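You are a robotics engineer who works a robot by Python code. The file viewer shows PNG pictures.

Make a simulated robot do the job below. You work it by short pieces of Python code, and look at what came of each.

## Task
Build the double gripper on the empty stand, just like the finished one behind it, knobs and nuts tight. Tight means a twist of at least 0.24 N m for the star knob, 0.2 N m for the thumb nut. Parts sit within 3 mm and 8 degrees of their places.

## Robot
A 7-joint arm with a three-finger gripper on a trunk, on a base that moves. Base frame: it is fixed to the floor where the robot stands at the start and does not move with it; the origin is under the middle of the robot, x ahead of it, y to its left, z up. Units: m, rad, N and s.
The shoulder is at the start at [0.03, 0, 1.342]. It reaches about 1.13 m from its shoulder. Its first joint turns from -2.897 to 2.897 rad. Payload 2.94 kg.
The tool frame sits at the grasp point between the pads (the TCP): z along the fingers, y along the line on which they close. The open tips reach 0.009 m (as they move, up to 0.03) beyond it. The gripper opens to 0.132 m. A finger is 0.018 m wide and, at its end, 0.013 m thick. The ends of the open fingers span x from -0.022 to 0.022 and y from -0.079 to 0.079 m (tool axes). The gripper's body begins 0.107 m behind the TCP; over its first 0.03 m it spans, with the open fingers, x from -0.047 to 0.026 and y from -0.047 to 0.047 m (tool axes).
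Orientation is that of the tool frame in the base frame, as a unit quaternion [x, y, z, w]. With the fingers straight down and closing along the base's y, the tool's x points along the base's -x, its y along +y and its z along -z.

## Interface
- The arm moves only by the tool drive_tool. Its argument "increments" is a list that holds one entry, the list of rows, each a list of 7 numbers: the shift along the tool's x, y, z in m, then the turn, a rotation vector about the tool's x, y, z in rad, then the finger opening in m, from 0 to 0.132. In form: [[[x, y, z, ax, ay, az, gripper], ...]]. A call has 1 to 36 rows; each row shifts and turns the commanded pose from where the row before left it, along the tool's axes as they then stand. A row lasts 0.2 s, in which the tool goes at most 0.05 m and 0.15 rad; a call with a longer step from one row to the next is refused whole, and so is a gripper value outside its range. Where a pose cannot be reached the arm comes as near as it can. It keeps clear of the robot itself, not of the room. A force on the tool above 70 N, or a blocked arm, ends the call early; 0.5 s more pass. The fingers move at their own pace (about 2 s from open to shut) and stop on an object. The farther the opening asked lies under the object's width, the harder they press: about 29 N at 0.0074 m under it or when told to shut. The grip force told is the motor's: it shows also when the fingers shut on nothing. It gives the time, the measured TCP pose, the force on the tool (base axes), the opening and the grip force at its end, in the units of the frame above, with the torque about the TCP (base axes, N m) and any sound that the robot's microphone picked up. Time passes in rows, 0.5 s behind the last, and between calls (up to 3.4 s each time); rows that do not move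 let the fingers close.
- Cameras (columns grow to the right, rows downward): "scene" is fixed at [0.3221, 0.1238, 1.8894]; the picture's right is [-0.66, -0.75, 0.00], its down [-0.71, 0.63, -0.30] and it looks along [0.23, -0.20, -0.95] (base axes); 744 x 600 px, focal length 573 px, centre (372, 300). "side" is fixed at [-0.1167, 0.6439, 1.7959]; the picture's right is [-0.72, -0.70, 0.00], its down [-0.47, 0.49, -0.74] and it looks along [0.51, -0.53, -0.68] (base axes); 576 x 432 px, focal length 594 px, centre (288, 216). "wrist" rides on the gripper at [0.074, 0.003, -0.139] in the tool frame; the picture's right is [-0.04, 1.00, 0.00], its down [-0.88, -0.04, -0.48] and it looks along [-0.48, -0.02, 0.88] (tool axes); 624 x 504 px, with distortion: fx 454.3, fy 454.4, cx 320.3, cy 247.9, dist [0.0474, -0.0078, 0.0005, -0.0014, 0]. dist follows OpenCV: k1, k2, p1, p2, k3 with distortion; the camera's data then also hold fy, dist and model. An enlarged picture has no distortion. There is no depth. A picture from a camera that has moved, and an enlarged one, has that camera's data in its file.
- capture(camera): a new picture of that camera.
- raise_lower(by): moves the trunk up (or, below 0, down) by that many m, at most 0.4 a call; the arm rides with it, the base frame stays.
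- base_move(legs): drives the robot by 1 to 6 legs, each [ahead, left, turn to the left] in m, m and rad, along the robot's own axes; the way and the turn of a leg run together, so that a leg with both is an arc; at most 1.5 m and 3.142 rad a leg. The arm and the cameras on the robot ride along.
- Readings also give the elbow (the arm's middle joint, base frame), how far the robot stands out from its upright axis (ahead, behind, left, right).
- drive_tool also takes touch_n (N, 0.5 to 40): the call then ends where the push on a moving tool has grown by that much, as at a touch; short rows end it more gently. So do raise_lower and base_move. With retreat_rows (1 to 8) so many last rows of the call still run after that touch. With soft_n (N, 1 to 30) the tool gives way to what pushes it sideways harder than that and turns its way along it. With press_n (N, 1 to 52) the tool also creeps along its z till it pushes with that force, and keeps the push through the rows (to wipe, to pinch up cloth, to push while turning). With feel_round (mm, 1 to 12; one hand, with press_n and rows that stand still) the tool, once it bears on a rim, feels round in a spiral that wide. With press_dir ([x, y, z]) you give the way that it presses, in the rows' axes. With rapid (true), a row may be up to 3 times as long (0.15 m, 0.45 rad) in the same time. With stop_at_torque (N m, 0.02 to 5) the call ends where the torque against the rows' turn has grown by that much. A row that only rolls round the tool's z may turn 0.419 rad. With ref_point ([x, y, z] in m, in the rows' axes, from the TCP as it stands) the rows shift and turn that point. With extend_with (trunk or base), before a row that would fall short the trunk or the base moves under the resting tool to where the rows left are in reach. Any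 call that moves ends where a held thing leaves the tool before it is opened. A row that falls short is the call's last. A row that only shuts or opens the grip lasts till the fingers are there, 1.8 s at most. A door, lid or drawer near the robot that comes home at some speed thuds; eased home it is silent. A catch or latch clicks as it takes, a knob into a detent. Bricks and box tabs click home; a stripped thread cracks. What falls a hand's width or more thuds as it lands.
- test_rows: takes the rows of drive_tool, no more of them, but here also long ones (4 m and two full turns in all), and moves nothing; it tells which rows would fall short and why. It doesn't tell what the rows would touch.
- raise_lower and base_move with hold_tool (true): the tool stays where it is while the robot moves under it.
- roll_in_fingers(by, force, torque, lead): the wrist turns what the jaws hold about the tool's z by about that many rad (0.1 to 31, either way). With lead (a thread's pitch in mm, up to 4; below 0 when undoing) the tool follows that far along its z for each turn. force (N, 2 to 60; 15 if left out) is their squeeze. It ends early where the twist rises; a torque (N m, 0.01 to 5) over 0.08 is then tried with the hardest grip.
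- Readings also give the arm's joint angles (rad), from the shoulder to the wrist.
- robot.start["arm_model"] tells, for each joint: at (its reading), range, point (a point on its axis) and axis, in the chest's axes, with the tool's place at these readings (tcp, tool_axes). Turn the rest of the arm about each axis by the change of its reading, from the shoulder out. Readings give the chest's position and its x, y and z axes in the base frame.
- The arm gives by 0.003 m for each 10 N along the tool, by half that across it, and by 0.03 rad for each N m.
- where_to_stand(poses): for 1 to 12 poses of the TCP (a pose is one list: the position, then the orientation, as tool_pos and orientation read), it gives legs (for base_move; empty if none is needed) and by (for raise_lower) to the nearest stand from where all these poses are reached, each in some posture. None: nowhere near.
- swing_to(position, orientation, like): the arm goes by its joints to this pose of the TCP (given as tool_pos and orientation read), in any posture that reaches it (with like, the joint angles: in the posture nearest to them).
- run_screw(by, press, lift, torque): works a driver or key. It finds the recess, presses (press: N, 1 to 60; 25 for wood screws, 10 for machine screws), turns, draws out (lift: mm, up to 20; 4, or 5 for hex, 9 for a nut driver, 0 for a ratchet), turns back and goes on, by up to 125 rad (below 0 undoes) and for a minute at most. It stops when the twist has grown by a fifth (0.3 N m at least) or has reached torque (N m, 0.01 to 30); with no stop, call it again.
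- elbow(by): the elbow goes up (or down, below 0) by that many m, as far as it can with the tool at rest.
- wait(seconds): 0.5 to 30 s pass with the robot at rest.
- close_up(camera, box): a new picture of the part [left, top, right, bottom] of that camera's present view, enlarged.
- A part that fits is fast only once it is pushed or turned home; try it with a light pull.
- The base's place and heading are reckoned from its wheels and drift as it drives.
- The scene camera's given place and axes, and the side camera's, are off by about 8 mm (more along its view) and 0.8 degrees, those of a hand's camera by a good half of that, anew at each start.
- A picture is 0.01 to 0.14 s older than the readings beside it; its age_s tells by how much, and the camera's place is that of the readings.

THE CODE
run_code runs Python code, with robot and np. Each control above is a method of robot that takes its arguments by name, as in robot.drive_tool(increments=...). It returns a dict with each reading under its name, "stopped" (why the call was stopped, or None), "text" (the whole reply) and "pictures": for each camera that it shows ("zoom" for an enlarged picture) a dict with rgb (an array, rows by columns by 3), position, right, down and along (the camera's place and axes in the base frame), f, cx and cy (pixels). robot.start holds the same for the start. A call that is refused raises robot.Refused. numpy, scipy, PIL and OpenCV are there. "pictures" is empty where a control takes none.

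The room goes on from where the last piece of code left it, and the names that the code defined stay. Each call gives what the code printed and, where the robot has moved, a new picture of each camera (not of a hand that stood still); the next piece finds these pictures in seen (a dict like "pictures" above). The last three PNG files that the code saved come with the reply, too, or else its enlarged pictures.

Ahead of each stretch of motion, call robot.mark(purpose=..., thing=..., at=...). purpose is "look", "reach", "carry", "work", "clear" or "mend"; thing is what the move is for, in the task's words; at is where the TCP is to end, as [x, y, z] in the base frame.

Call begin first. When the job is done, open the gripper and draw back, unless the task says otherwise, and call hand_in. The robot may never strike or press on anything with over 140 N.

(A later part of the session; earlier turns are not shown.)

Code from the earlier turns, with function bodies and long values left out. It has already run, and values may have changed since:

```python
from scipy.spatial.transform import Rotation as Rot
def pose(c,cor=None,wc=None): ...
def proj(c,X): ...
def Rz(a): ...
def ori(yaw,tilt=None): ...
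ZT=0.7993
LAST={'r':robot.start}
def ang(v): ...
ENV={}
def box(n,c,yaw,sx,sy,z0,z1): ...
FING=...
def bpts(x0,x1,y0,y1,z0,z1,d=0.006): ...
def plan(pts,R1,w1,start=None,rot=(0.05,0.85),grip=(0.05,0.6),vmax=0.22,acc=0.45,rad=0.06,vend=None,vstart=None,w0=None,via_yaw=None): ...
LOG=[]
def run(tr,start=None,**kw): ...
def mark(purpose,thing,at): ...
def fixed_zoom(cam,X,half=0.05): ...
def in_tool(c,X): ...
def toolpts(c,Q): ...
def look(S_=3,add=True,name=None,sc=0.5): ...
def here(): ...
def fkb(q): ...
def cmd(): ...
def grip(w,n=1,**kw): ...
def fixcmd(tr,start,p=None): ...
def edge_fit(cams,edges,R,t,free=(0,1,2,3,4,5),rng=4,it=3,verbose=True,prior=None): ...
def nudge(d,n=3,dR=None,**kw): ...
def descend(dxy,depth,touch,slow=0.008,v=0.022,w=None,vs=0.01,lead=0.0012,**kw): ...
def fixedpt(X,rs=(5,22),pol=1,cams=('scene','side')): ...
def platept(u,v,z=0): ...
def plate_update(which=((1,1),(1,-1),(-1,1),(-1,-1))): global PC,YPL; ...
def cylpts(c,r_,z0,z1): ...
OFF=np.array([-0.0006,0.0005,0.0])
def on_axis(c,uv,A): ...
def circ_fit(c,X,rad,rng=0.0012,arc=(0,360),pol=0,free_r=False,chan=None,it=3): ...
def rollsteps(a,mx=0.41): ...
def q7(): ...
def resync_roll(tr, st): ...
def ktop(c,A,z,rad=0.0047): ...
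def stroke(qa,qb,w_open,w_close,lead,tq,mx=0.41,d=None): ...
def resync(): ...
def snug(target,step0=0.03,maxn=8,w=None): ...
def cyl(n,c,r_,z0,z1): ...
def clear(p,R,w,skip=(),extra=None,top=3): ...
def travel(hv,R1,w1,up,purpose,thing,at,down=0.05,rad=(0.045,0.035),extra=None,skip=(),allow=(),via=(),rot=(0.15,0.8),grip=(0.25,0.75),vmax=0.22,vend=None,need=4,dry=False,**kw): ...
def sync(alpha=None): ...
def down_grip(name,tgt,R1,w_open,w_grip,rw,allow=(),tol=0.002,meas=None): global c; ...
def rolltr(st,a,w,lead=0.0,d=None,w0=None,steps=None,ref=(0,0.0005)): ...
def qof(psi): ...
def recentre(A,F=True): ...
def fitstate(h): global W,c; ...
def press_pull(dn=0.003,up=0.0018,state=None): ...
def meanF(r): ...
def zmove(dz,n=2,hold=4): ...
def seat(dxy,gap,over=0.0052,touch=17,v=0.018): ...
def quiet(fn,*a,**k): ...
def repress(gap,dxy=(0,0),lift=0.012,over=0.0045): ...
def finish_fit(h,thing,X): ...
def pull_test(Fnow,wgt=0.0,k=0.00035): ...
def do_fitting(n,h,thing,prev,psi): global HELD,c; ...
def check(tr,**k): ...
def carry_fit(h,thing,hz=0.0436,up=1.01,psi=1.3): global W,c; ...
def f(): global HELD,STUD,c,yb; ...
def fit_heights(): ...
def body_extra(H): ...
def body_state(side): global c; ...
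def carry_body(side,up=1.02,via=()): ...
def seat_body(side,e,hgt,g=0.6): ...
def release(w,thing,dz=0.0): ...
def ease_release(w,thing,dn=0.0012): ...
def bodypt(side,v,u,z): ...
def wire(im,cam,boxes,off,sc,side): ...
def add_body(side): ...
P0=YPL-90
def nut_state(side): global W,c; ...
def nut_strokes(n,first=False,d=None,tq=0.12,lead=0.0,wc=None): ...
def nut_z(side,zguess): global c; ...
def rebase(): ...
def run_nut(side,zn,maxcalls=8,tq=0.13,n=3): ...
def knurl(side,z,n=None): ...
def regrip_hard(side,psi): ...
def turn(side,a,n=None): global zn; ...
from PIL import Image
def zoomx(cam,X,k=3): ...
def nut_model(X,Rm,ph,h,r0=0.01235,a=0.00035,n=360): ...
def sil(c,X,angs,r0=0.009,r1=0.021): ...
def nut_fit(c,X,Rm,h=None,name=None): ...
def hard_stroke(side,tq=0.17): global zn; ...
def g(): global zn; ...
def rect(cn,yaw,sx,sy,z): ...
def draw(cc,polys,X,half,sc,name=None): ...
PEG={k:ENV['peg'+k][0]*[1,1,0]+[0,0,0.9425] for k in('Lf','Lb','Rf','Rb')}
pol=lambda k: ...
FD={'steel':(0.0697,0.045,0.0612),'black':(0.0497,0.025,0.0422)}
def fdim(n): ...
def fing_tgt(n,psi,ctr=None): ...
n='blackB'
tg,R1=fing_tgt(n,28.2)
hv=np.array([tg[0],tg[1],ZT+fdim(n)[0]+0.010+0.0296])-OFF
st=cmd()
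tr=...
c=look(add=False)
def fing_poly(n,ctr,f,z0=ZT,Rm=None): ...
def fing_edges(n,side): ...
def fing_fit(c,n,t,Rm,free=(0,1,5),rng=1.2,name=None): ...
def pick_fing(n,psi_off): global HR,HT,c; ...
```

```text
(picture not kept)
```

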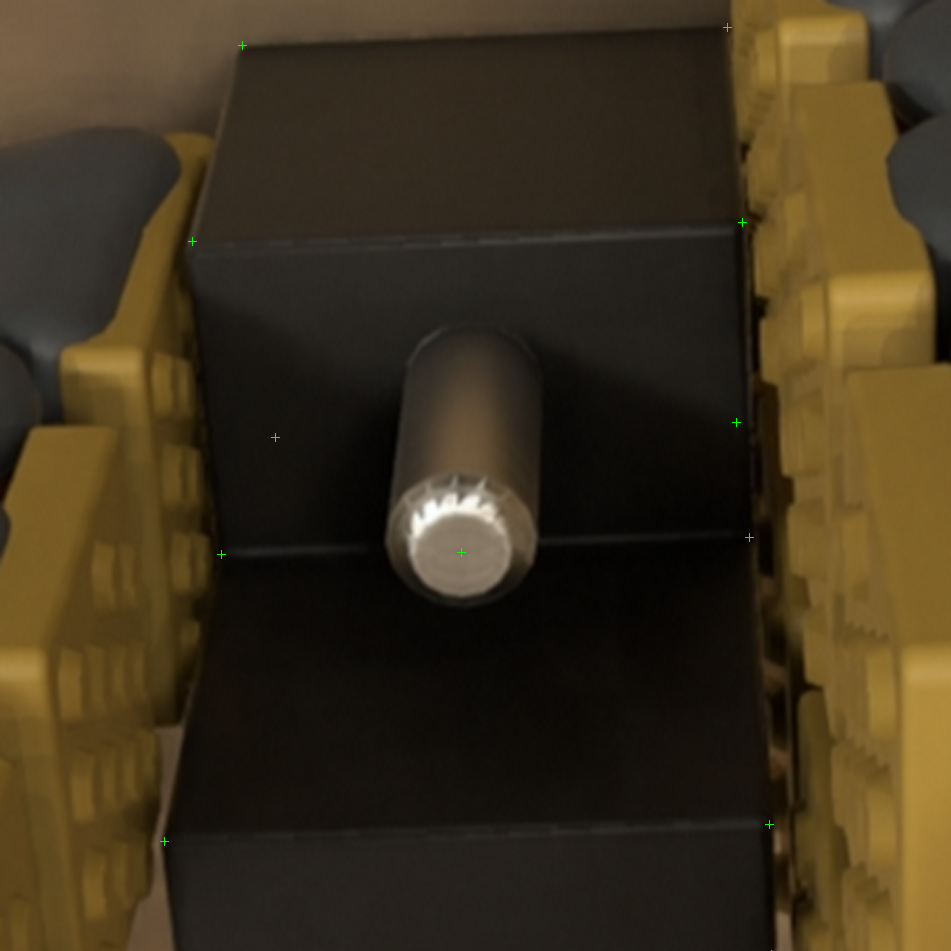

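```python
def fing_extra(n):
    H,Hb,Hp=fdim(n); return bpts(-.0105,.0105,-.01175,.01175,0,H,0.005)@HR.T+HT
def fing_goal(k): return Rz(np.radians(P0+(180 if k[1]=='b' else 0)))
def carry_fing(n,k,up=0.085,via=(),down=0.035,rot=(0.15,0.8),word='finger',dry=False,allow=('table',)):
    ENV.pop(n,None); R1=fing_goal(k)@HR.T; hv=PEG[k]+[0,0,0.008]-R1@HT-OFF; st=cmd()
    tr=plan([st[0]+[0,0,up]]+[np.array(v) for v in via]+[hv+[0,0,down],hv],R1,LAST['wcmd'],start=st,rad=[0.05]+[0.08]*len(via)+[0.03],rot=rot,vend=(0.015,0.06))
    check(tr,extra=fing_extra(n),allow=allow,need=5)
    if dry: return tr
    mark('carry',n[:5]+' '+word,hv-[0,0,0.023]); return run(tr,start=st)
def fing_state(n,k,name=None,refit=True):
    global c
    c=look(add=False); p,R=here(); t=toolpts(c,HT); Rm=R@HR
    Rf,tf=fing_fit(c,n,t,Rm,free=(0,1),name=name)
    e=t-PEG[k]; rv=np.degrees(Rot.from_matrix(Rm@fing_goal(k).T).as_rotvec())
    print('   seen rigid vs peg',(e*1000).round(2),'bottom over jaw %.2f'%((t[2]-0.9273)*1000),'rot',rv.round(2),'| image shift',((tf-t)[:2]*1000).round(2))
    return t,tf,Rm
def g():
    carry_fing('blackB','Rb',up=0.17); return fing_state('blackB','Rb','a')
t,tf,Rm=quiet(g)
z=fixed_zoom('side',t); draw(z,[fing_poly('blackB',t,0,t[2],Rm)]+pol('Rb'),t,120,4,'b');
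draw(c,pol('Rb')+pol('Rf'),(PEG['Rb']+PEG['Rf'])/2-[0,0,0.01],400,1.25,'c');
```

```text
rows 17 clear [(8.0, 'pegRb', 16), (8.9, 'table', 0), (21.5, 'nutR', 16), (23.2, 'jawRb', 16), (48.9, 'rp2', 0)]
t 562.2 F [-0.3, -0.4, -0.2] T [-0.01, 0.02, 0.02] w 0.0239 gf 28.8 stop None
   seen rigid vs peg [ 0.05 -1.82  8.4 ] bottom over jaw 23.60 rot [ 0.23 -0.1  -0.21] | image shift [0.03 0.03]
at 562 s; pictures: scene, wrist, side, a.png, b.png, c.png
```

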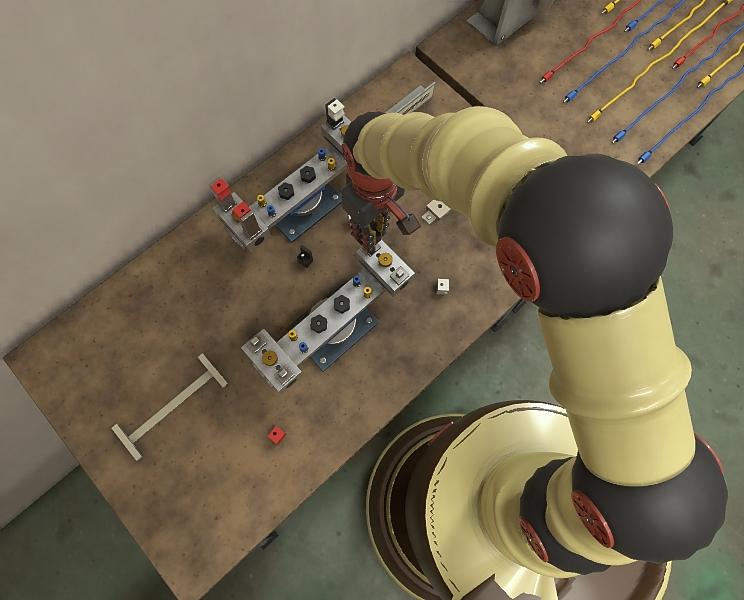

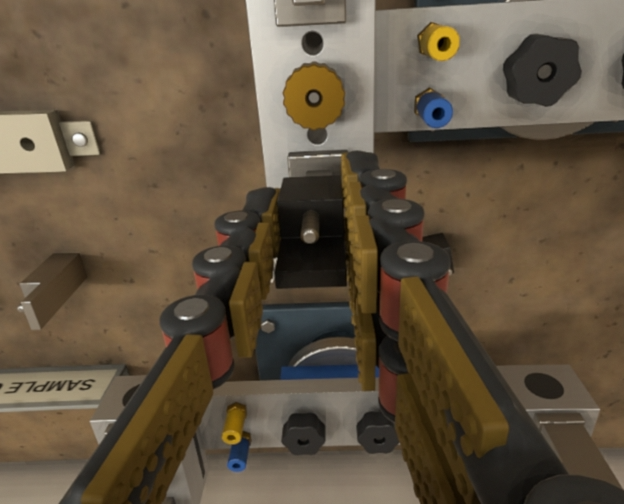

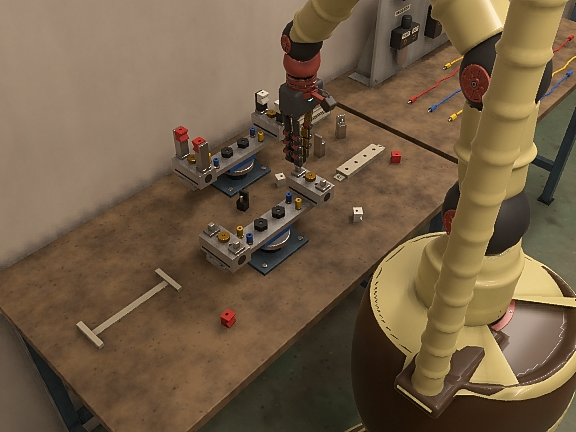

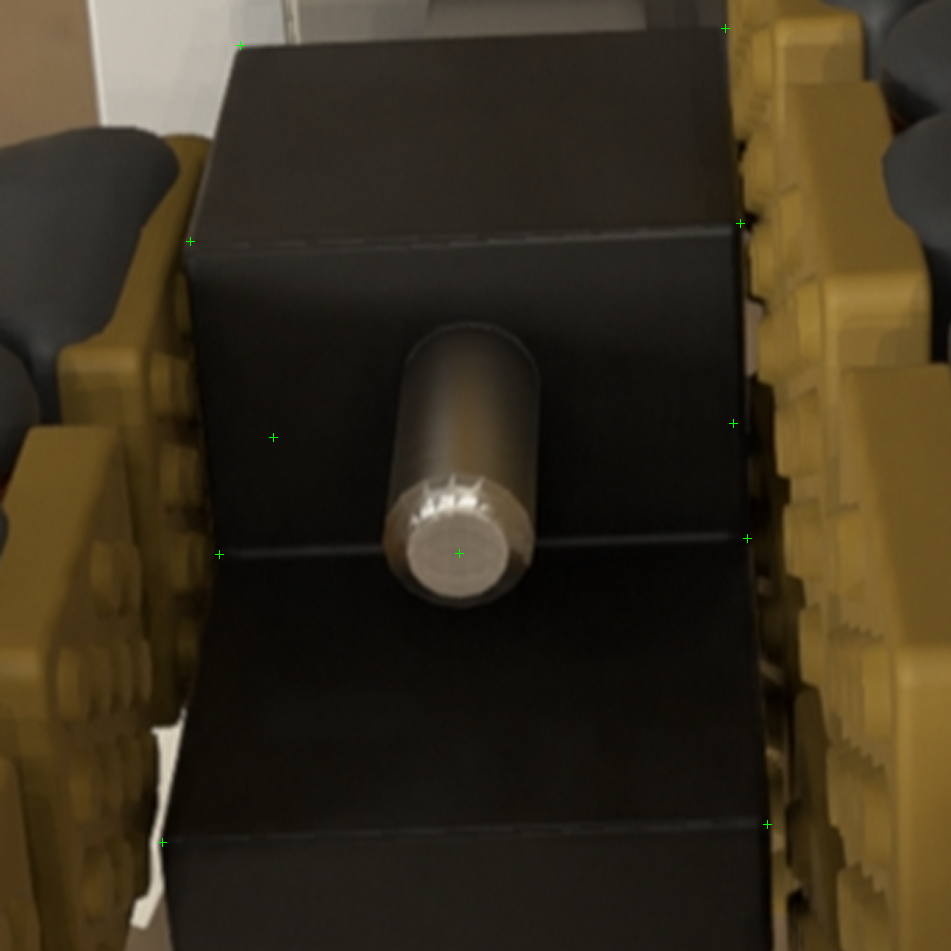

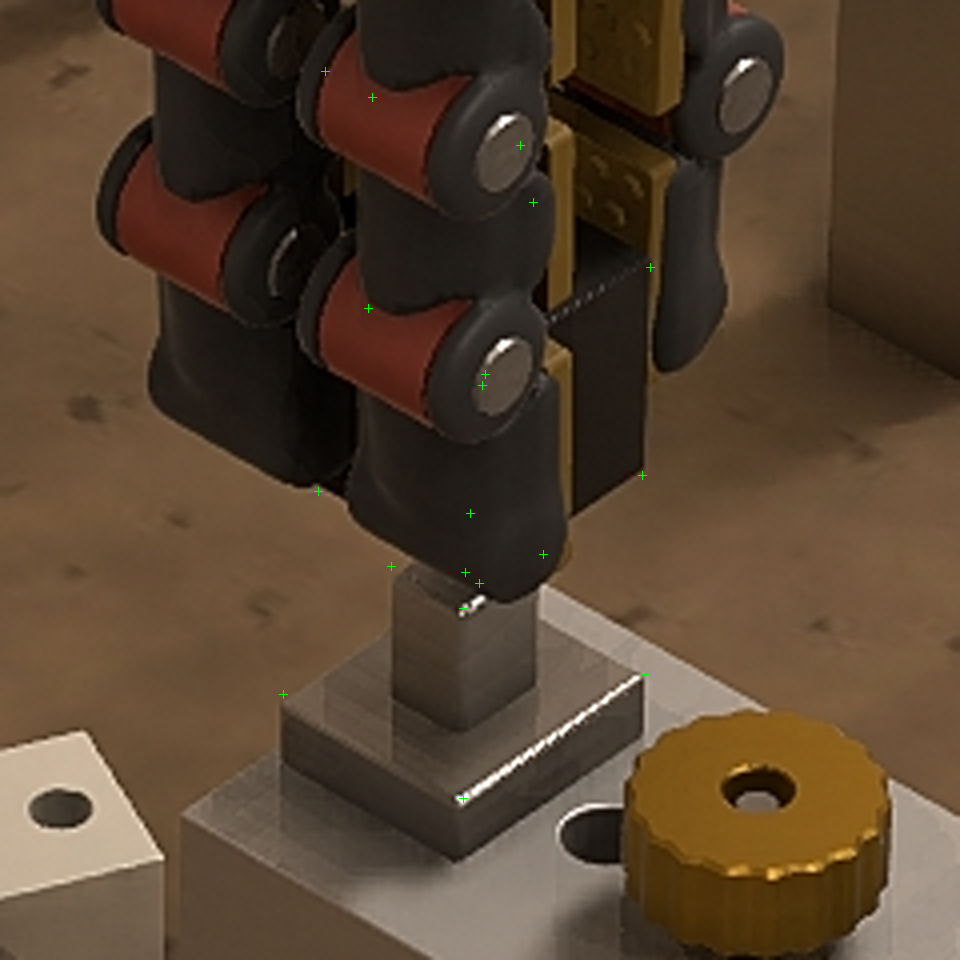

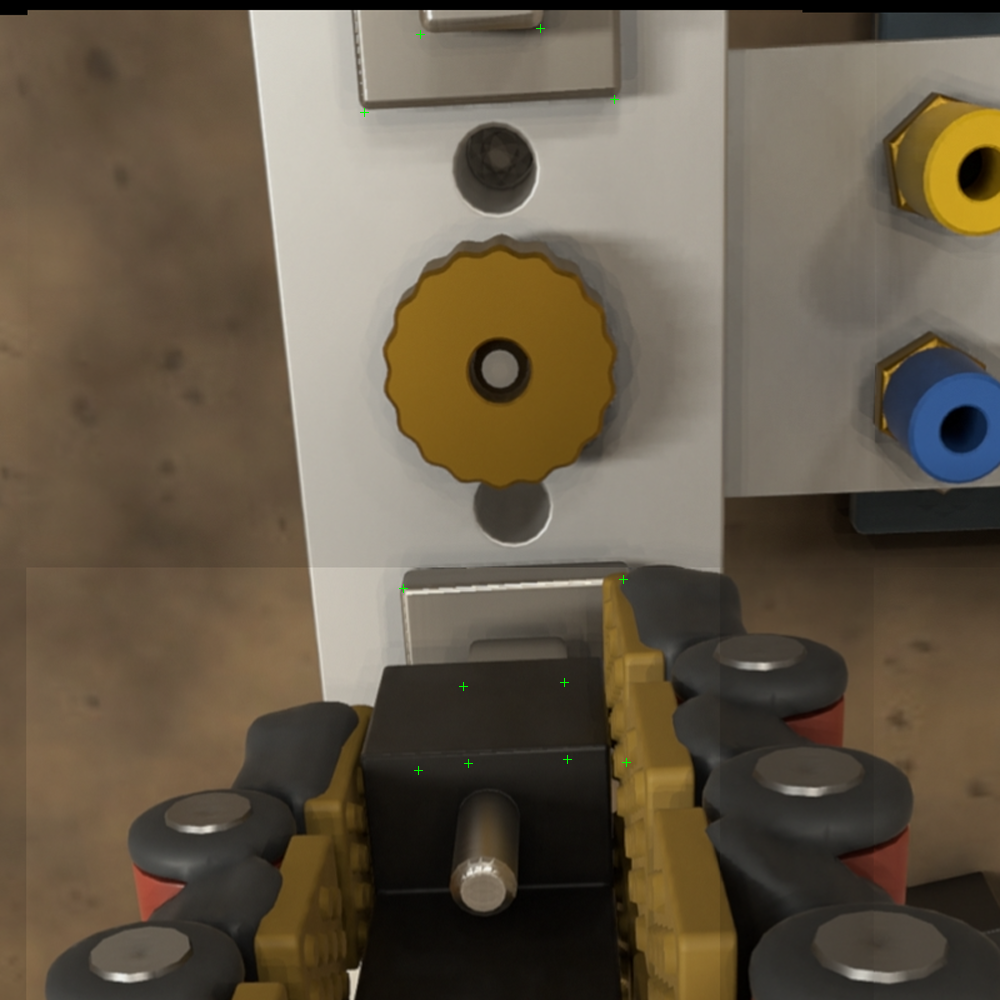

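```python
k='Rb'
draw(c,[rect(PEG[k],P0,0.0096,0.0116,0.9273),rect(PEG[k],P0,0.0237,0.0265,0.9273),rect(PEG[k],P0,0.0237,0.0265,0.9187)],PEG[k]-[0.008,0,0.015],110,4.4,'a')
k='Rf'; u=proj(c,PEG[k]); print(u)
Xc,rd,ok=circ_fit(c,STUD['R'],0.0019,rng=0.0006,free_r=True); print('stud',(Xc-STUD['R'])*1000,rd,ok)
for v in(-0.0205,):
    Xh=bodypt('R',v,0,0); Xc,rd,ok=circ_fit(c,Xh,0.0047,rng=0.0015,free_r=True); print('hole',v,(Xc-Xh)*1000,rd,ok)
Xh=bodypt('R',0.0205,0,0); Xc,rd,ok=circ_fit(c,Xh,0.0047,rng=0.0015,arc=(-100,100),free_r=True); print('hole',(Xc-Xh)*1000,rd,ok)
```

```text
[924.1834 -20.3609]
stud [-0.0551 -0.0783  0.    ] 0.002013086864434962 1.0
hole -0.0205 [1.2915 0.0498 0.    ] 0.0046784320103312686 0.9888888888888889
hole [-1.8135  0.0441  0.    ] 0.004681993688451443 1.0
at 562 s; pictures: a.png
```

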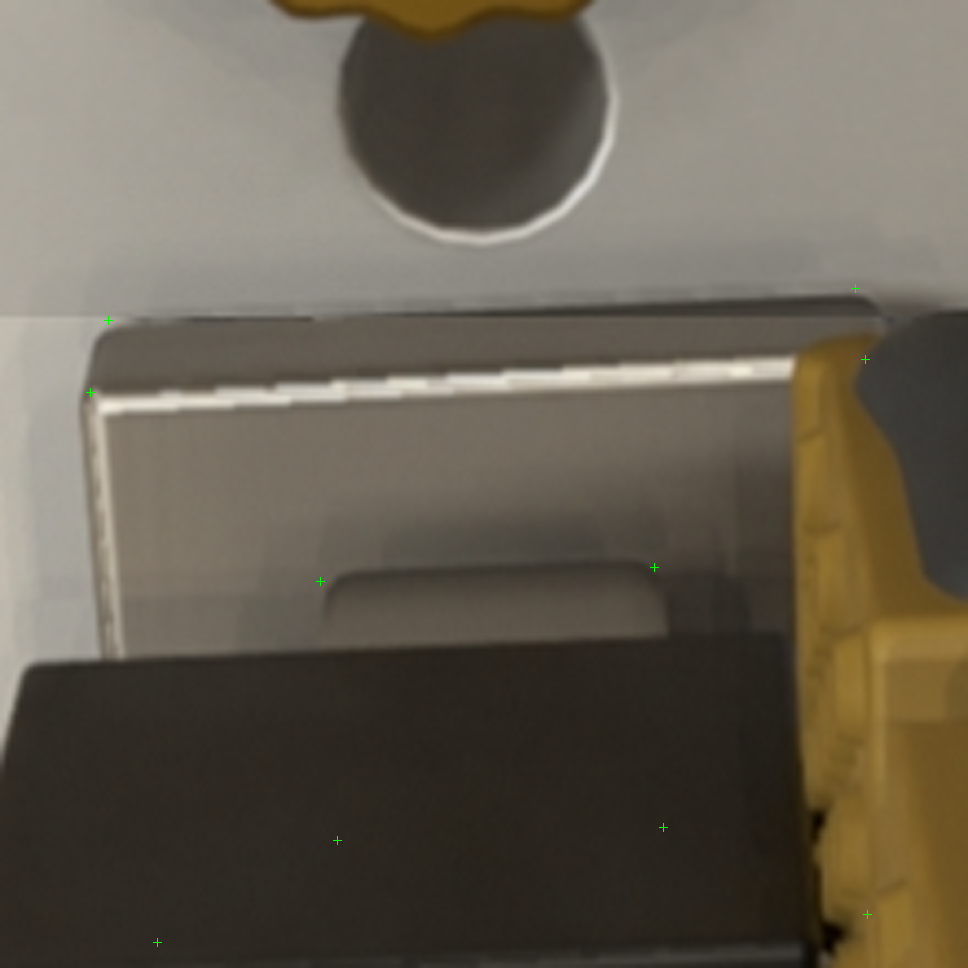

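```python
PEG['Rb']=PEG['Rb']+[-0.00025,0.0002,0]; PEG['Rf']=PEG['Rf']+[-0.0003,0.0001,0]
def align_fing(n,k,t,Rm,gain=(0.85,0.78),left=0.003):
    e=t-PEG[k]; rv=Rot.from_matrix(fing_goal(k)@Rm.T).as_rotvec(); rv=rv*(np.abs(rv)>0.008)*0.8
    st=cmd(); dpos=-np.cross(rv,st[1]@HT)
    nudge(np.array([-e[0]*gain[0],-e[1]*gain[1],left-e[2]])+dpos,dR=rv); return fing_state(n,k)
t,tf,Rm=quiet(align_fing,'blackB','Rb',t,Rm)
```

```text
t 563.0 F [0.6, -0.4, -1.9] T [0.01, 0.05, 0.04] w 0.0239 gf 29.2 stop None
   seen rigid vs peg [-0.51  1.2   3.24] bottom over jaw 18.44 rot [ 0.21 -0.07 -0.21] | image shift [0.14 0.01]
at 563 s; pictures: scene, wrist, side, none.png
```

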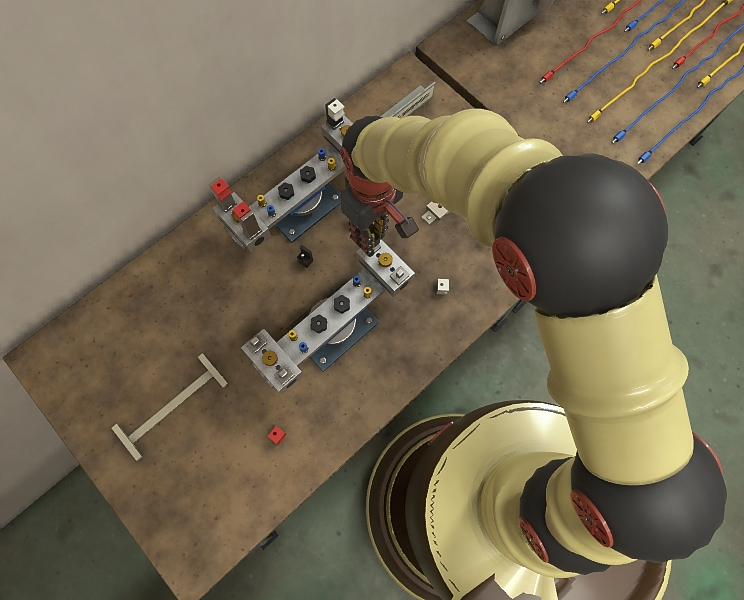

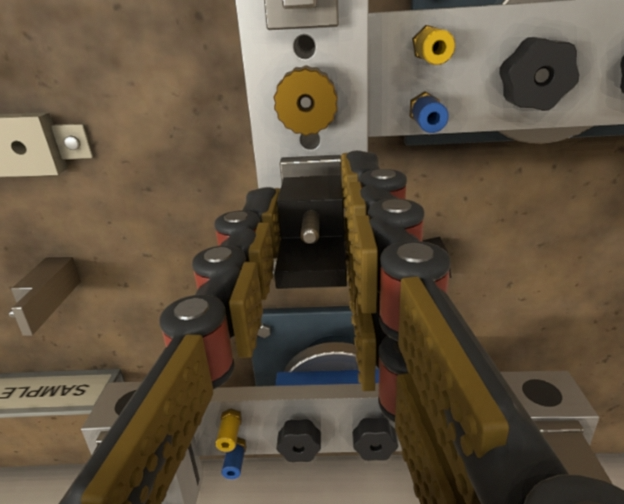

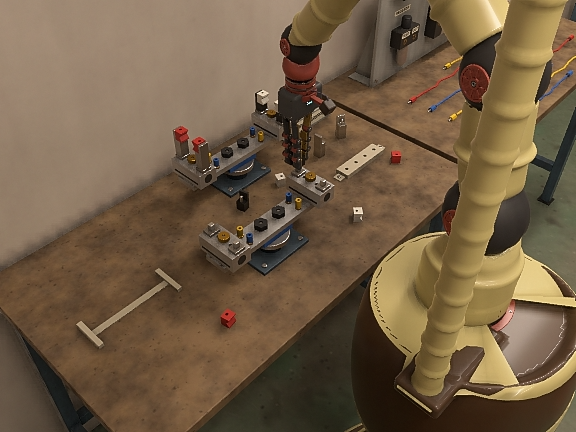

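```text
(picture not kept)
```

```python
print(LAST['out'])
print(LOG[-2]); print(LOG[-1])
print(robot.capture(camera='wrist')['text'])
```

```text
t 563.0 p [ 0.6327 -0.1568  0.9833] yaw 1.26 zaxis [ 0.002  0.002 -1.   ] F [0.6, -0.4, -1.9] T [0.01, 0.05, 0.04] w 0.0239 gf 29.2 stop None
    ["joints allow a turn about the tool's z of: [3.142, -2.618]"]
   map p [ 0.6312 -0.1595  0.9847] yaw 1.25 err mm [-1.1  0.7 -0.3] rot err mrad [ 4.3 -2.1 -4.5] q [0.23, 0.152, 0.59, 1.714, 0.005, 0.681, -0.258] chest z 1.1889
locate n 87 rms px 0.39 dt mm [ 0.76 -0.88  1.32] drot mrad [-1.4 -0.2 -0.2] sig [0.09 0.07 0.05 0.15 0.26 0.07]
   cam tcp [ 0.6311 -0.16    0.9856] yaw 1.30 z [ 0.0011  0.0017 -1.    ] read-cam mm [ 0.   0.5 -0.9]
   edgefit [ 0.6315 -0.1599  0.9457] yaw -178.89 up [-0.0012 -0.0036  1.    ] inl 0.54
   seen rigid vs peg [-0.51  1.2   3.24] bottom over jaw 18.44 rot [ 0.21 -0.07 -0.21] | image shift [0.14 0.01]

t: 562.2
tool_pos: [0.6342, -0.1605, 0.9903]
orientation: [-0.011, 1.0, 0.002, 0.001]
wrist_force: [-0.3, -0.4, -0.2]
wrist_torque: [-0.01, 0.02, 0.02]
gripper_width: 0.0239
gripper_force: 28.8
joint angles: [0.236, 0.148, 0.583, 1.71, 0.005, 0.693, -0.264]
elbow: [0.3405, -0.0907, 1.5491]
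joints allow a turn about the tool's z of: [3.142, -2.618]
trunk travel left (down, up): [-0.254, 0.286]
robot x, y, heading: [0.1023, -0.0396, -0.004]
stands out: [0.593, 0.299, 0.271, 0.27]
chest position: [0.1067, -0.0407, 1.1889]
chest axes: [[1.0, -0.0027, -0.0043], [0.0027, 1.0, 0.0], [0.0043, 0.0, 1.0]]
t: 563.0
tool_pos: [0.6327, -0.1568, 0.9833]
orientation: [-0.011, 1.0, 0.001, 0.001]
wrist_force: [0.6, -0.4, -1.9]
wrist_torque: [0.01, 0.05, 0.04]
gripper_width: 0.0239
gripper_force: 29.2
joint angles: [0.23, 0.152, 0.59, 1.714, 0.005, 0.681, -0.258]
elbow: [0.3442, -0.0904, 1.5479]
joints allow a turn about the tool's z of: [3.142, -2.618]
trunk travel left (down, up): [-0.254, 0.286]
robot x, y, heading: [0.1023, -0.0396, -0.004]
stands out: [0.592, 0.299, 0.271, 0.27]
chest position: [0.1067, -0.0407, 1.1889]
chest axes: [[1.0, -0.0027, -0.0043], [0.0027, 1.0, 0.0], [0.0043, 0.0, 1.0]]
taken
at 563 s; pictures: none, as the robot has not moved
```

```python
def g():
    r=descend((0.0004,-0.00065),0.0184+0.001,5,slow=0.004,v=0.02,lead=0.0012)
    if r['stopped']: fixcmd(*LAST['tr'])
    return fing_state('blackB','Rb')
t,tf,Rm=quiet(g); print(LAST['r']['stopped'])
```

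```text
t 565.0 F [0.6, 0.0, 1.8] T [-0.03, 0.02, -0.04] w 0.0239 gf 28.7 stop None
   seen rigid vs peg [  0.34   0.32 -15.55] bottom over jaw -0.35 rot [ 0.13 -0.08 -0.22] | image shift [-0.63  0.07]
None
at 565 s; pictures: scene, wrist, side, none.png
```

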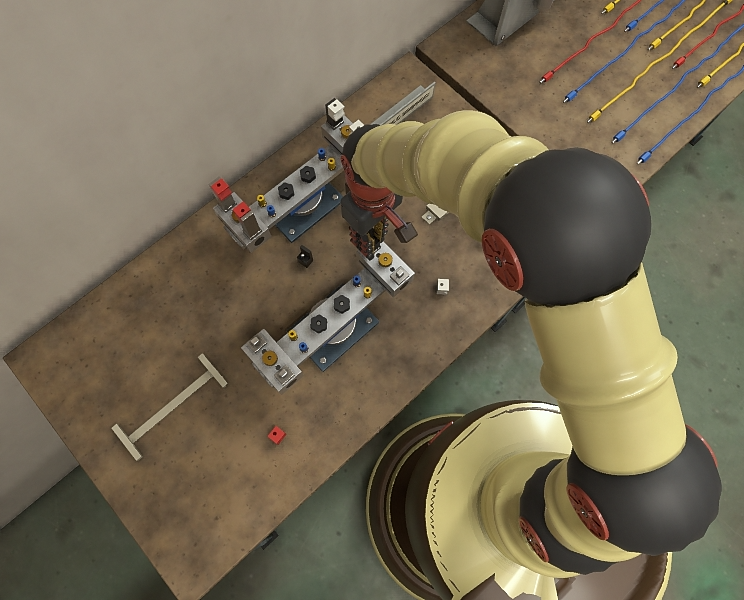

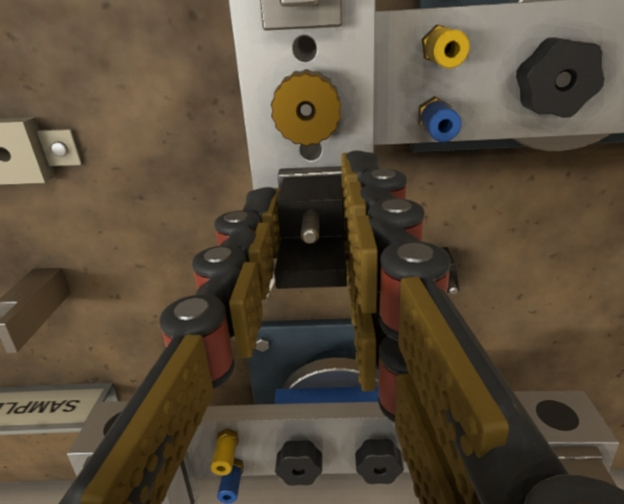

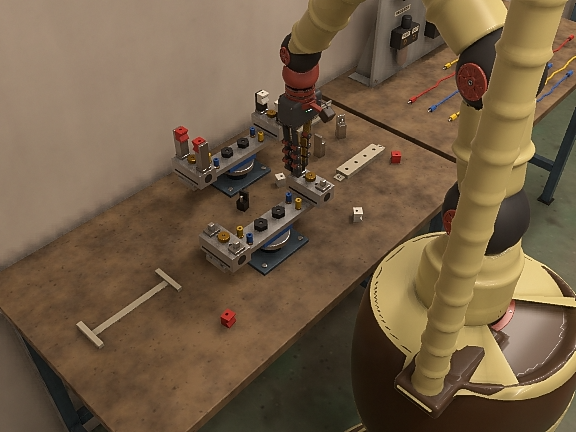

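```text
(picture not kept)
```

```python
mark('work','black finger',cmd()[0]-[0,0,0.001])
r=zmove(-0.0042,n=3,hold=3); print(meanF(r)); t,tf,Rm=quiet(fing_state,'blackB','Rb','a')
```

```text
t 566.3 p [ 0.6321 -0.1596  0.965 ] yaw 1.26 zaxis [ 0.  0. -1.] F [-2.4, 0.4, 14.4] T [-0.04, 0.18, 0.03] w 0.0239 gf 29.0 stop None
    ['mean force: [-1.86, 0.78, 12.54]', "joints allow a turn about the tool's z of: [3.142, -2.618]"]
   map p [ 0.6306 -0.1623  0.9664] yaw 1.25 err mm [-2.1 -1.5  5. ] rot err mrad [ 2.3 -0.2 -4.5] q [0.23, 0.183, 0.606, 1.7, 0.002, 0.651, -0.255] chest z 1.1885
[-1.86  0.78 12.54]
   seen rigid vs peg [  0.32   0.3  -15.6 ] bottom over jaw -0.40 rot [ 0.08 -0.02 -0.22] | image shift [ 0.34 -0.01]
at 566 s; pictures: scene, wrist, side, none.png, a.png
```

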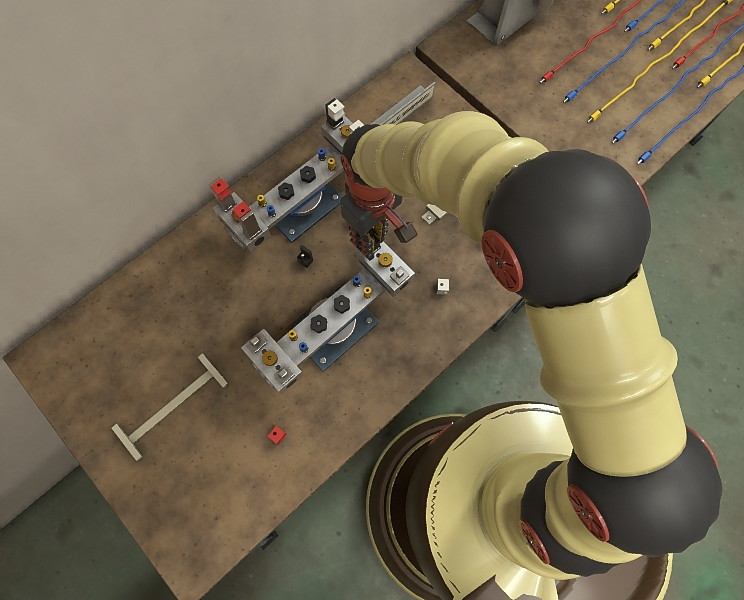

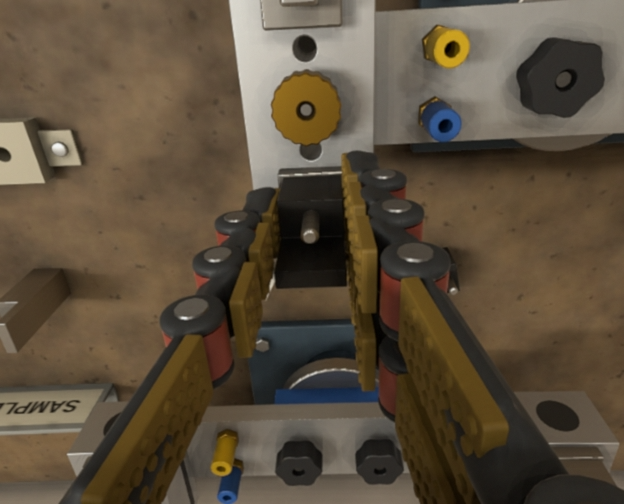

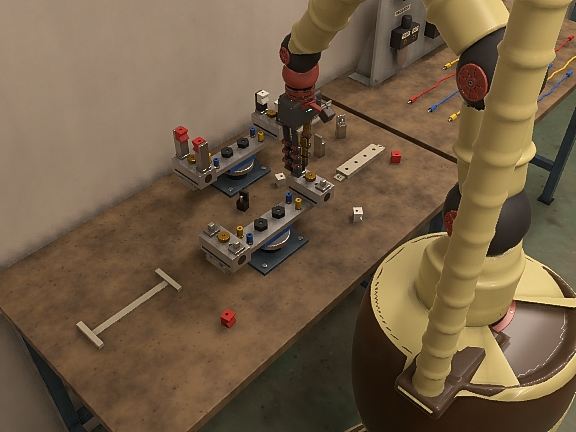

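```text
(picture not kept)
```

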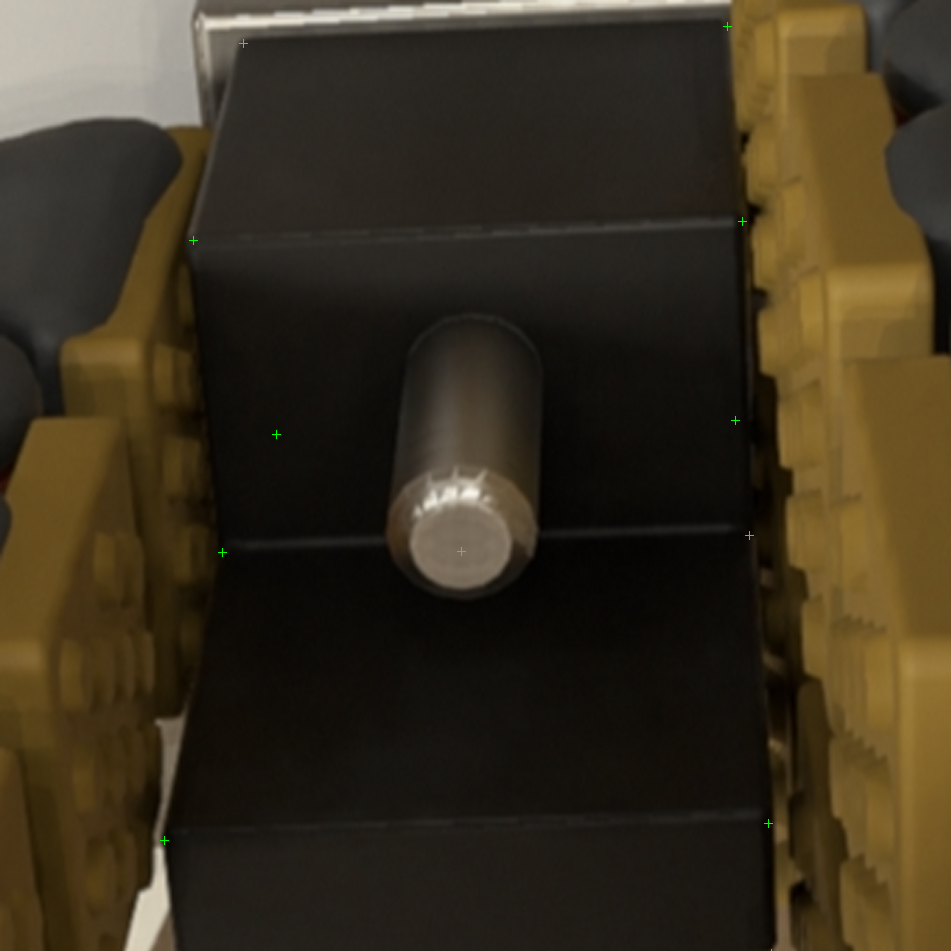

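```python
for i,l in enumerate(LOG):
    if 'heard' in l:
        for j in(i-1,i):
            d=dict(x.split(': ',1) for x in LOG[j].split('\n') if ': ' in x); print('  ' if j<i else '*',d['t'],d['tool_pos'],d['wrist_force'],d.get('mean force'),d.get('heard'))
z=fixed_zoom('side',[0.809,-0.287,0.94]); z2=fixed_zoom('side',PEG['Rb'])
a=draw(z,[],np.array([0.809,-0.287,0.945]),90,5.5); b=draw(z2,[],PEG['Rb']-[0,0,0.005],90,5.5)
Image.fromarray(np.hstack([a,b])).save('a.png')
```

```text
190.4 [0.5743, 0.0519, 0.9333] [0.3, -0.3, -0.8] None None
* 193.0 [0.5748, 0.0531, 0.9142] [2.1, 2.5, -0.4] None snap
   193.8 [0.5747, 0.0531, 0.9142] [0.9, -0.6, 7.1] [2.28, 0.18, 4.98] None
* 194.9 [0.5751, 0.0527, 0.9169] [2.1, -1.4, -0.3] [2.3, 0.1, -0.44] pop
   194.9 [0.5751, 0.0527, 0.9169] [2.1, -1.4, -0.3] [2.3, 0.1, -0.44] pop
* 198.4 [0.5768, 0.0527, 0.914] [0.2, -1.6, 12.3] [0.28, -0.7, 12.2] snap
   213.8 [0.6095, -0.1033, 0.9299] [-0.1, 0.4, 0.4] None None
* 216.6 [0.6104, -0.1035, 0.9137] [-4.6, -4.2, 15.5] [-4.07, -3.37, 15.12] snap
   216.6 [0.6104, -0.1035, 0.9137] [-4.6, -4.2, 15.5] [-4.07, -3.37, 15.12] snap
* 218.3 [0.6088, -0.1033, 0.9155] [0.0, -3.5, 0.1] [-0.29, -2.26, -0.49] pop
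   218.3 [0.6088, -0.1033, 0.9155] [0.0, -3.5, 0.1] [-0.29, -2.26, -0.49] pop
* 221.6 [0.6089, -0.1023, 0.9151] [-2.4, -1.4, 12.0] [-1.59, 0.01, 11.32] snap
   238.0 [0.6029, 0.0537, 0.9307] [0.1, -0.4, -0.1] None None
* 240.5 [0.605, 0.0534, 0.9145] [-3.2, 2.2, 12.1] [-1.89, 1.64, 10.89] snap
   256.5 [0.5812, -0.1021, 0.9323] [-0.1, -0.5, -0.3] None None
* 259.3 [0.5811, -0.1026, 0.9151] [0.3, 1.5, 8.4] [0.7, 0.43, 9.24] snap
   263.0 [0.5811, -0.1025, 0.9151] [2.2, -1.7, -1.0] [2.81, -1.01, -1.51] None
* 263.9 [0.58, -0.1039, 0.9146] [-0.2, 1.0, -0.2] [1.09, -0.57, -0.85] pop
   287.2 [0.5791, -0.1015, 0.9136] [-0.1, 0.2, 1.8] [0.15, -0.04, 0.08] None
* 290.5 [0.5803, -0.103, 0.9148] [-2.0, 1.3, 10.5] [-1.55, 0.32, 10.03] snap
   292.0 [0.5802, -0.103, 0.9149] [1.2, -1.2, 0.8] [0.84, -0.71, 1.54] None
* 293.1 [0.5802, -0.1031, 0.9147] [2.8, 0.0, -1.0] [1.63, -0.68, -0.55] pop
   293.1 [0.5802, -0.1031, 0.9147] [2.8, 0.0, -1.0] [1.63, -0.68, -0.55] pop
* 296.6 [0.5807, -0.1035, 0.9146] [-2.2, 0.5, 14.6] [-2.33, -0.05, 13.8] snap
at 566 s; pictures: a.png
```

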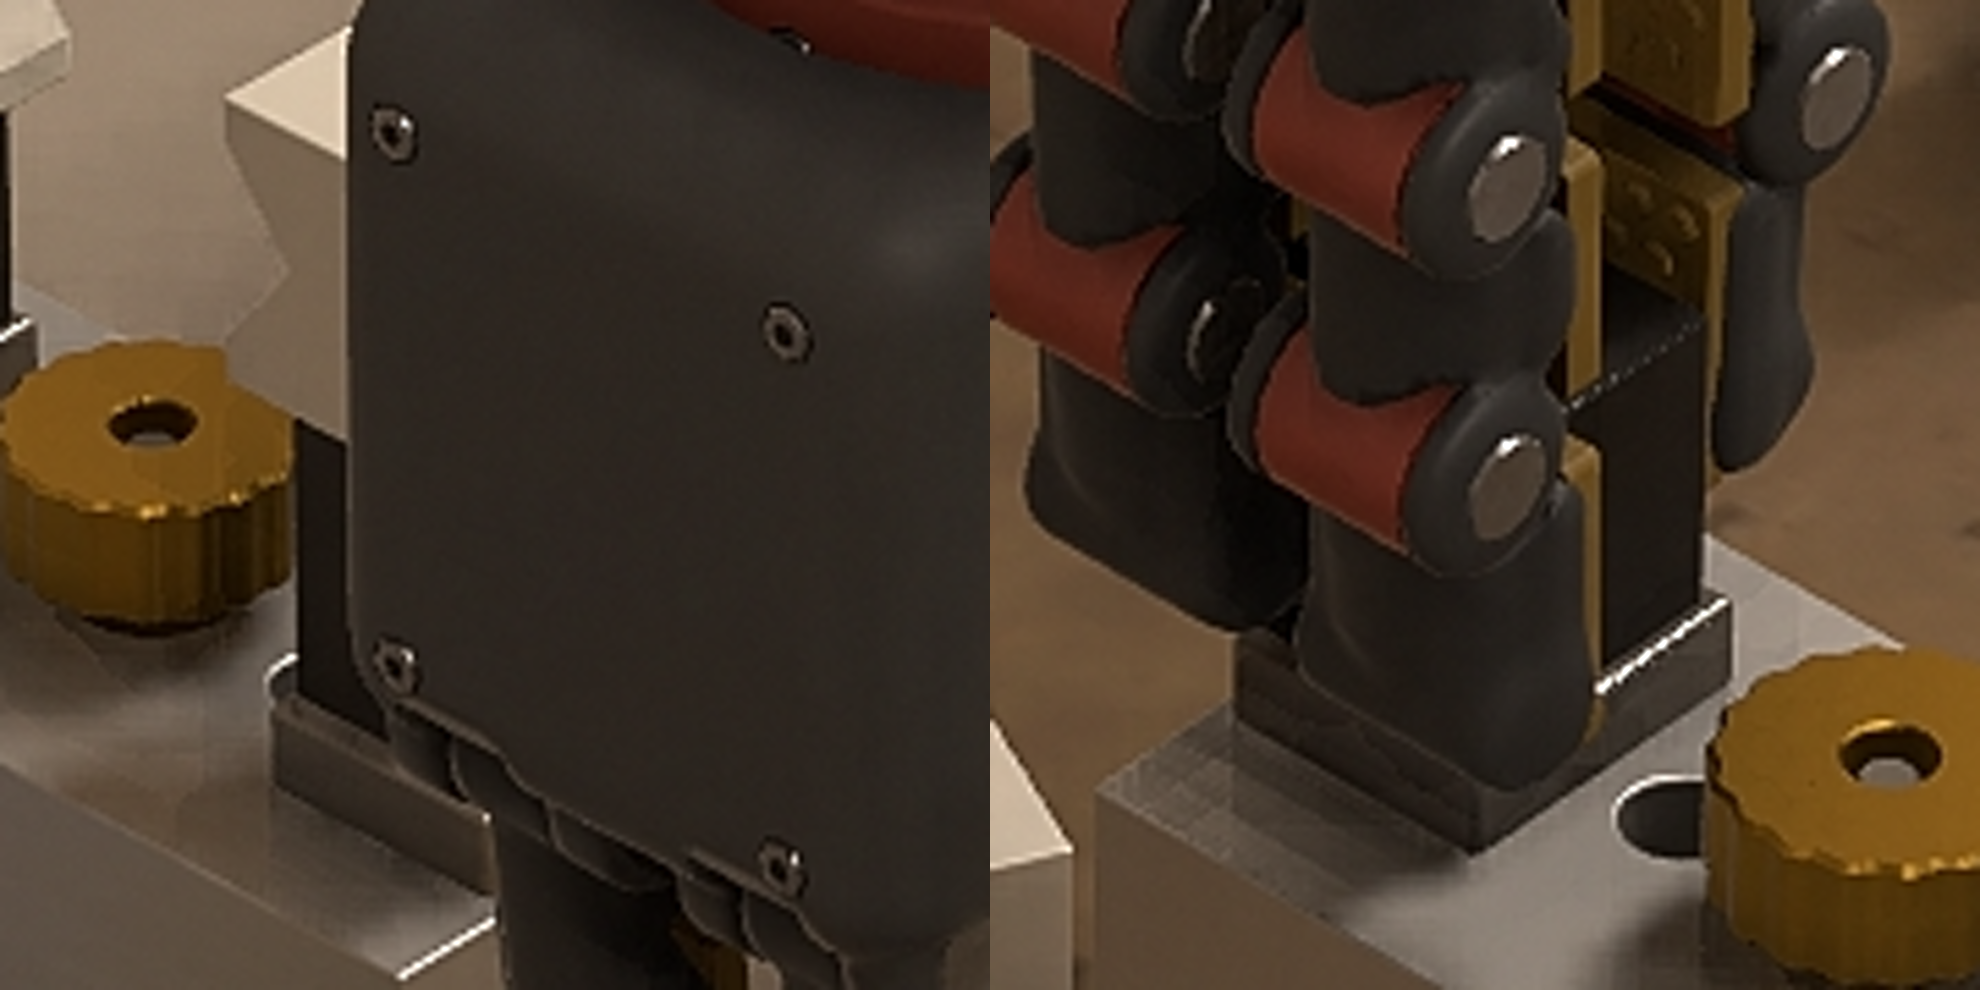

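```python
r=zmove(-0.0038,n=2,hold=3); print(meanF(r)); t,tf,Rm=quiet(fing_state,'blackB','Rb')
```

```text
t 567.4 p [ 0.6322 -0.1596  0.965 ] yaw 1.26 zaxis [ 0.  0. -1.] F [-5.4, -0.2, 20.6] T [-0.05, 0.18, -0.04] w 0.0239 gf 29.0 stop None
    ['mean force: [-4.63, 0.6, 20.89]', "joints allow a turn about the tool's z of: [3.142, -2.618]"]
   map p [ 0.6307 -0.1623  0.9664] yaw 1.25 err mm [-2.  -1.5  8.8] rot err mrad [ 2.3 -0.2 -4.5] q [0.23, 0.188, 0.604, 1.696, 0.0, 0.653, -0.255] chest z 1.1901
[-4.63  0.6  20.89]
   seen rigid vs peg [  0.35   0.3  -15.6 ] bottom over jaw -0.40 rot [ 0.07  0.   -0.22] | image shift [ 0.34 -0.02]
at 567 s; pictures: scene, wrist, side, none.png
```

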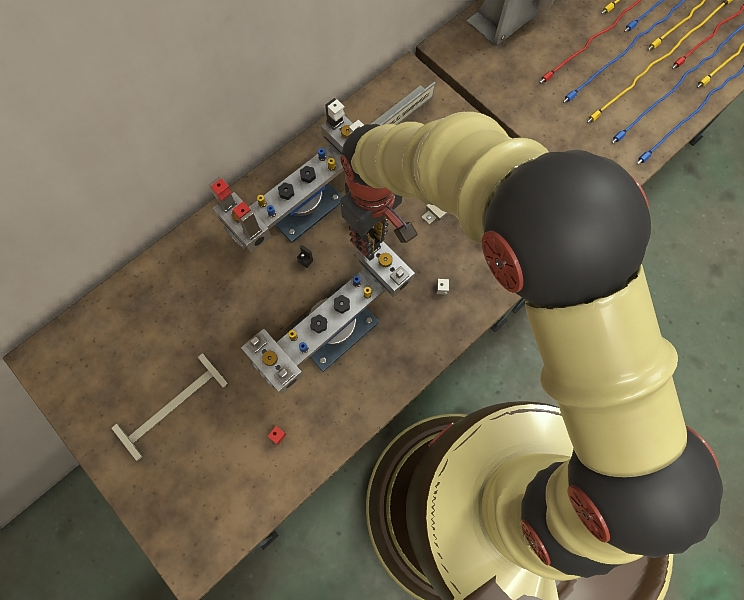

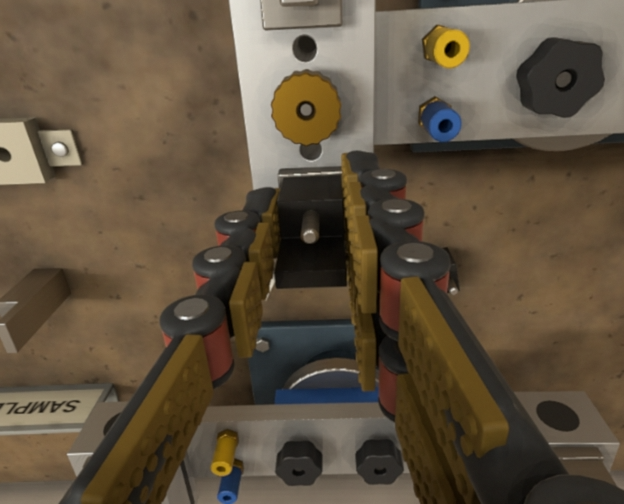

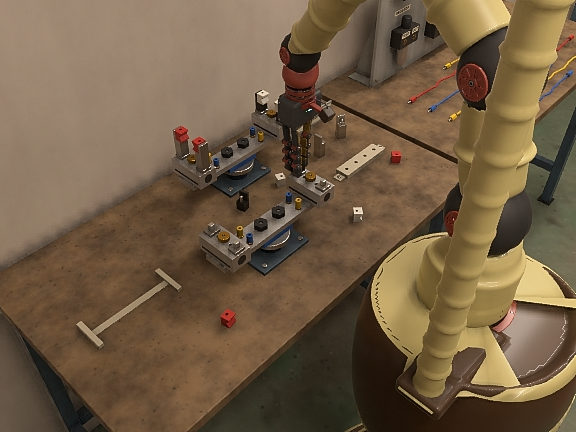

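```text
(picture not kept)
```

```python
def add_fing(k,n):
    box('fing'+k,PEG[k],P0,0.021,0.0235,0.9273,0.9273+fdim(n)[0])
def let_go(w,thing,up):
    st=cmd(); mark('clear',thing,st[0]+[0,0,up]); p=st[0]+[0,0,up]; w0=LAST['wcmd']
    return run(([(st[0]+[0,0,up*0.6],st[1],w0)] if abs(up)>0.003 else [])+[(p,st[1],w0),(p,st[1],w)],start=st)
def goto_fing(n,psi,up,via=(),down=0.05,rot=(0.15,0.8),skip=(),dry=False,rad0=0.03):
    tg,R1=fing_tgt(n,psi); hv=np.array([tg[0],tg[1],ZT+fdim(n)[0]+0.010+0.0296])-OFF; st=cmd()
    tr=plan([np.array([st[0][0],st[0][1],up])]+[np.array(v) for v in via]+[hv+[0,0,down],hv],R1,0.040,start=st,rad=[rad0]+[0.08]*len(via)+[0.04],rot=rot,grip=(0.1,0.5),w0=0.036)
    check(tr,skip=skip,need=4)
    if dry: return tr
    mark('reach',n[:5]+' finger',tg); return run(tr,start=st)
add_fing('Rb','black')
quiet(let_go,0.036,'black finger',0.0075)
c=look(add=False); sync()
r=goto_fing('steelA',-25.4,1.04,via=[(0.72,-0.40,1.0)],down=0.045)
c=look(add=False); n='steelA'; Rf,tf=fing_fit(c,n,np.array([*ENV[n][0][:2],ZT]),ENV[n][1],name='a')
```

```text
t 568.6 F [-0.2, -0.9, 0.3] T [0.01, -0.03, 0.0] w 0.0362 gf 0.0 stop None
locate n 73 rms px 0.37 dt mm [ 0.8   0.06 -0.68] drot mrad [-0.1 -0.2  2.2] sig [0.07 0.06 0.05 0.14 0.23 0.08]
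   cam tcp [ 0.6321 -0.161   0.9656] yaw 1.29 z [-0.0019 -0.0004 -1.    ] read-cam mm [ 0.3 -1.6  0.6]
   sync [-0.  -0.6  0.5] [ 1.5  1.8 -3.8]
rows 14 clear [(4.2, 'fingRb', 2), (12.1, 'pegRb', 0), (12.5, 'steelA', 13), (14.3, 'nutR', 0), (45.4, 'sign', 13)]
t 572.5 p [ 0.765  -0.4812  0.9087] yaw -25.29 zaxis [ 0.0048  0.003  -1.    ] F [0.1, 0.8, 0.1] T [0.02, -0.01, 0.03] w 0.0396 gf 0.1 stop None
    ["joints allow a turn about the tool's z of: [3.142, -2.793]"]
   map p [ 0.7633 -0.4835  0.9101] yaw -25.30 err mm [-1.7 -2.1  1.5] rot err mrad [ 3.4 -4.9  1.7] q [0.607, 0.874, 0.335, 0.942, 0.005, 0.981, -0.169] chest z 1.1894
locate n 26 rms px 0.60 dt mm [-0.64 -0.21 -0.56] drot mrad [ 0.2 -2.   1.2] sig [0.2  0.27 0.13 0.96 0.81 0.25]
   cam tcp [ 0.7629 -0.4822  0.9089] yaw -25.25 z [ 0.0038  0.0023 -1.    ] read-cam mm [ 0.4 -1.3  1.2]
   edgefit [ 0.7643 -0.4807  0.7993] yaw 154.81 up [0. 0. 1.] inl 0.55
at 572 s; pictures: scene, wrist, side, none.png, a.png
```

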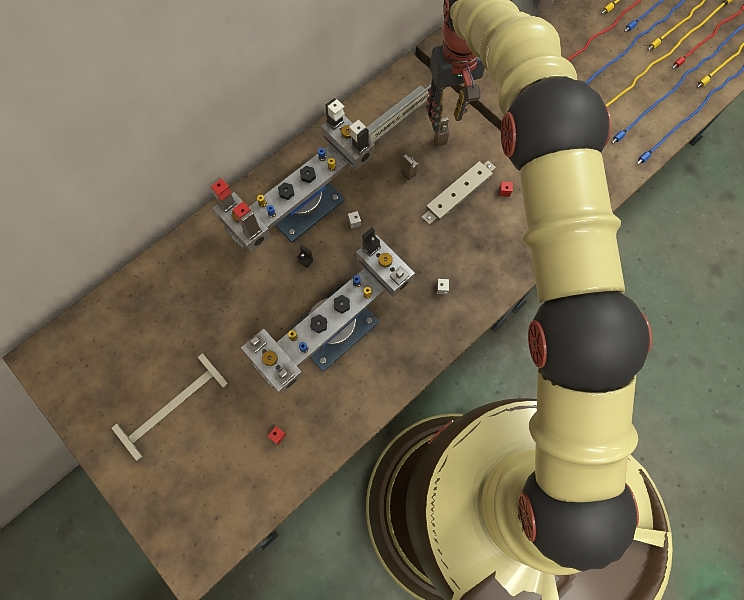

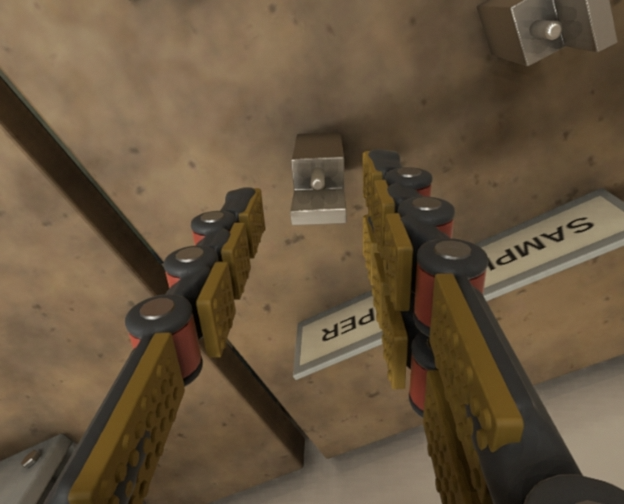

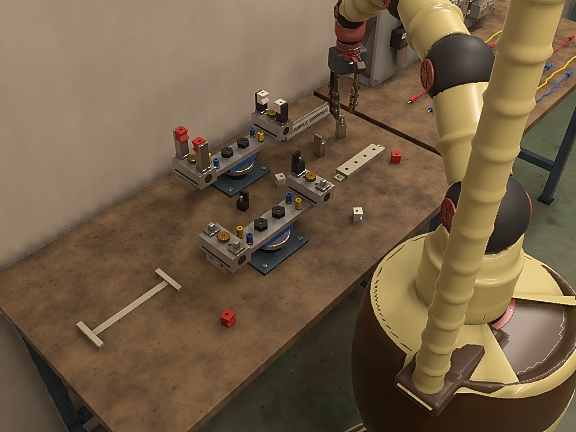

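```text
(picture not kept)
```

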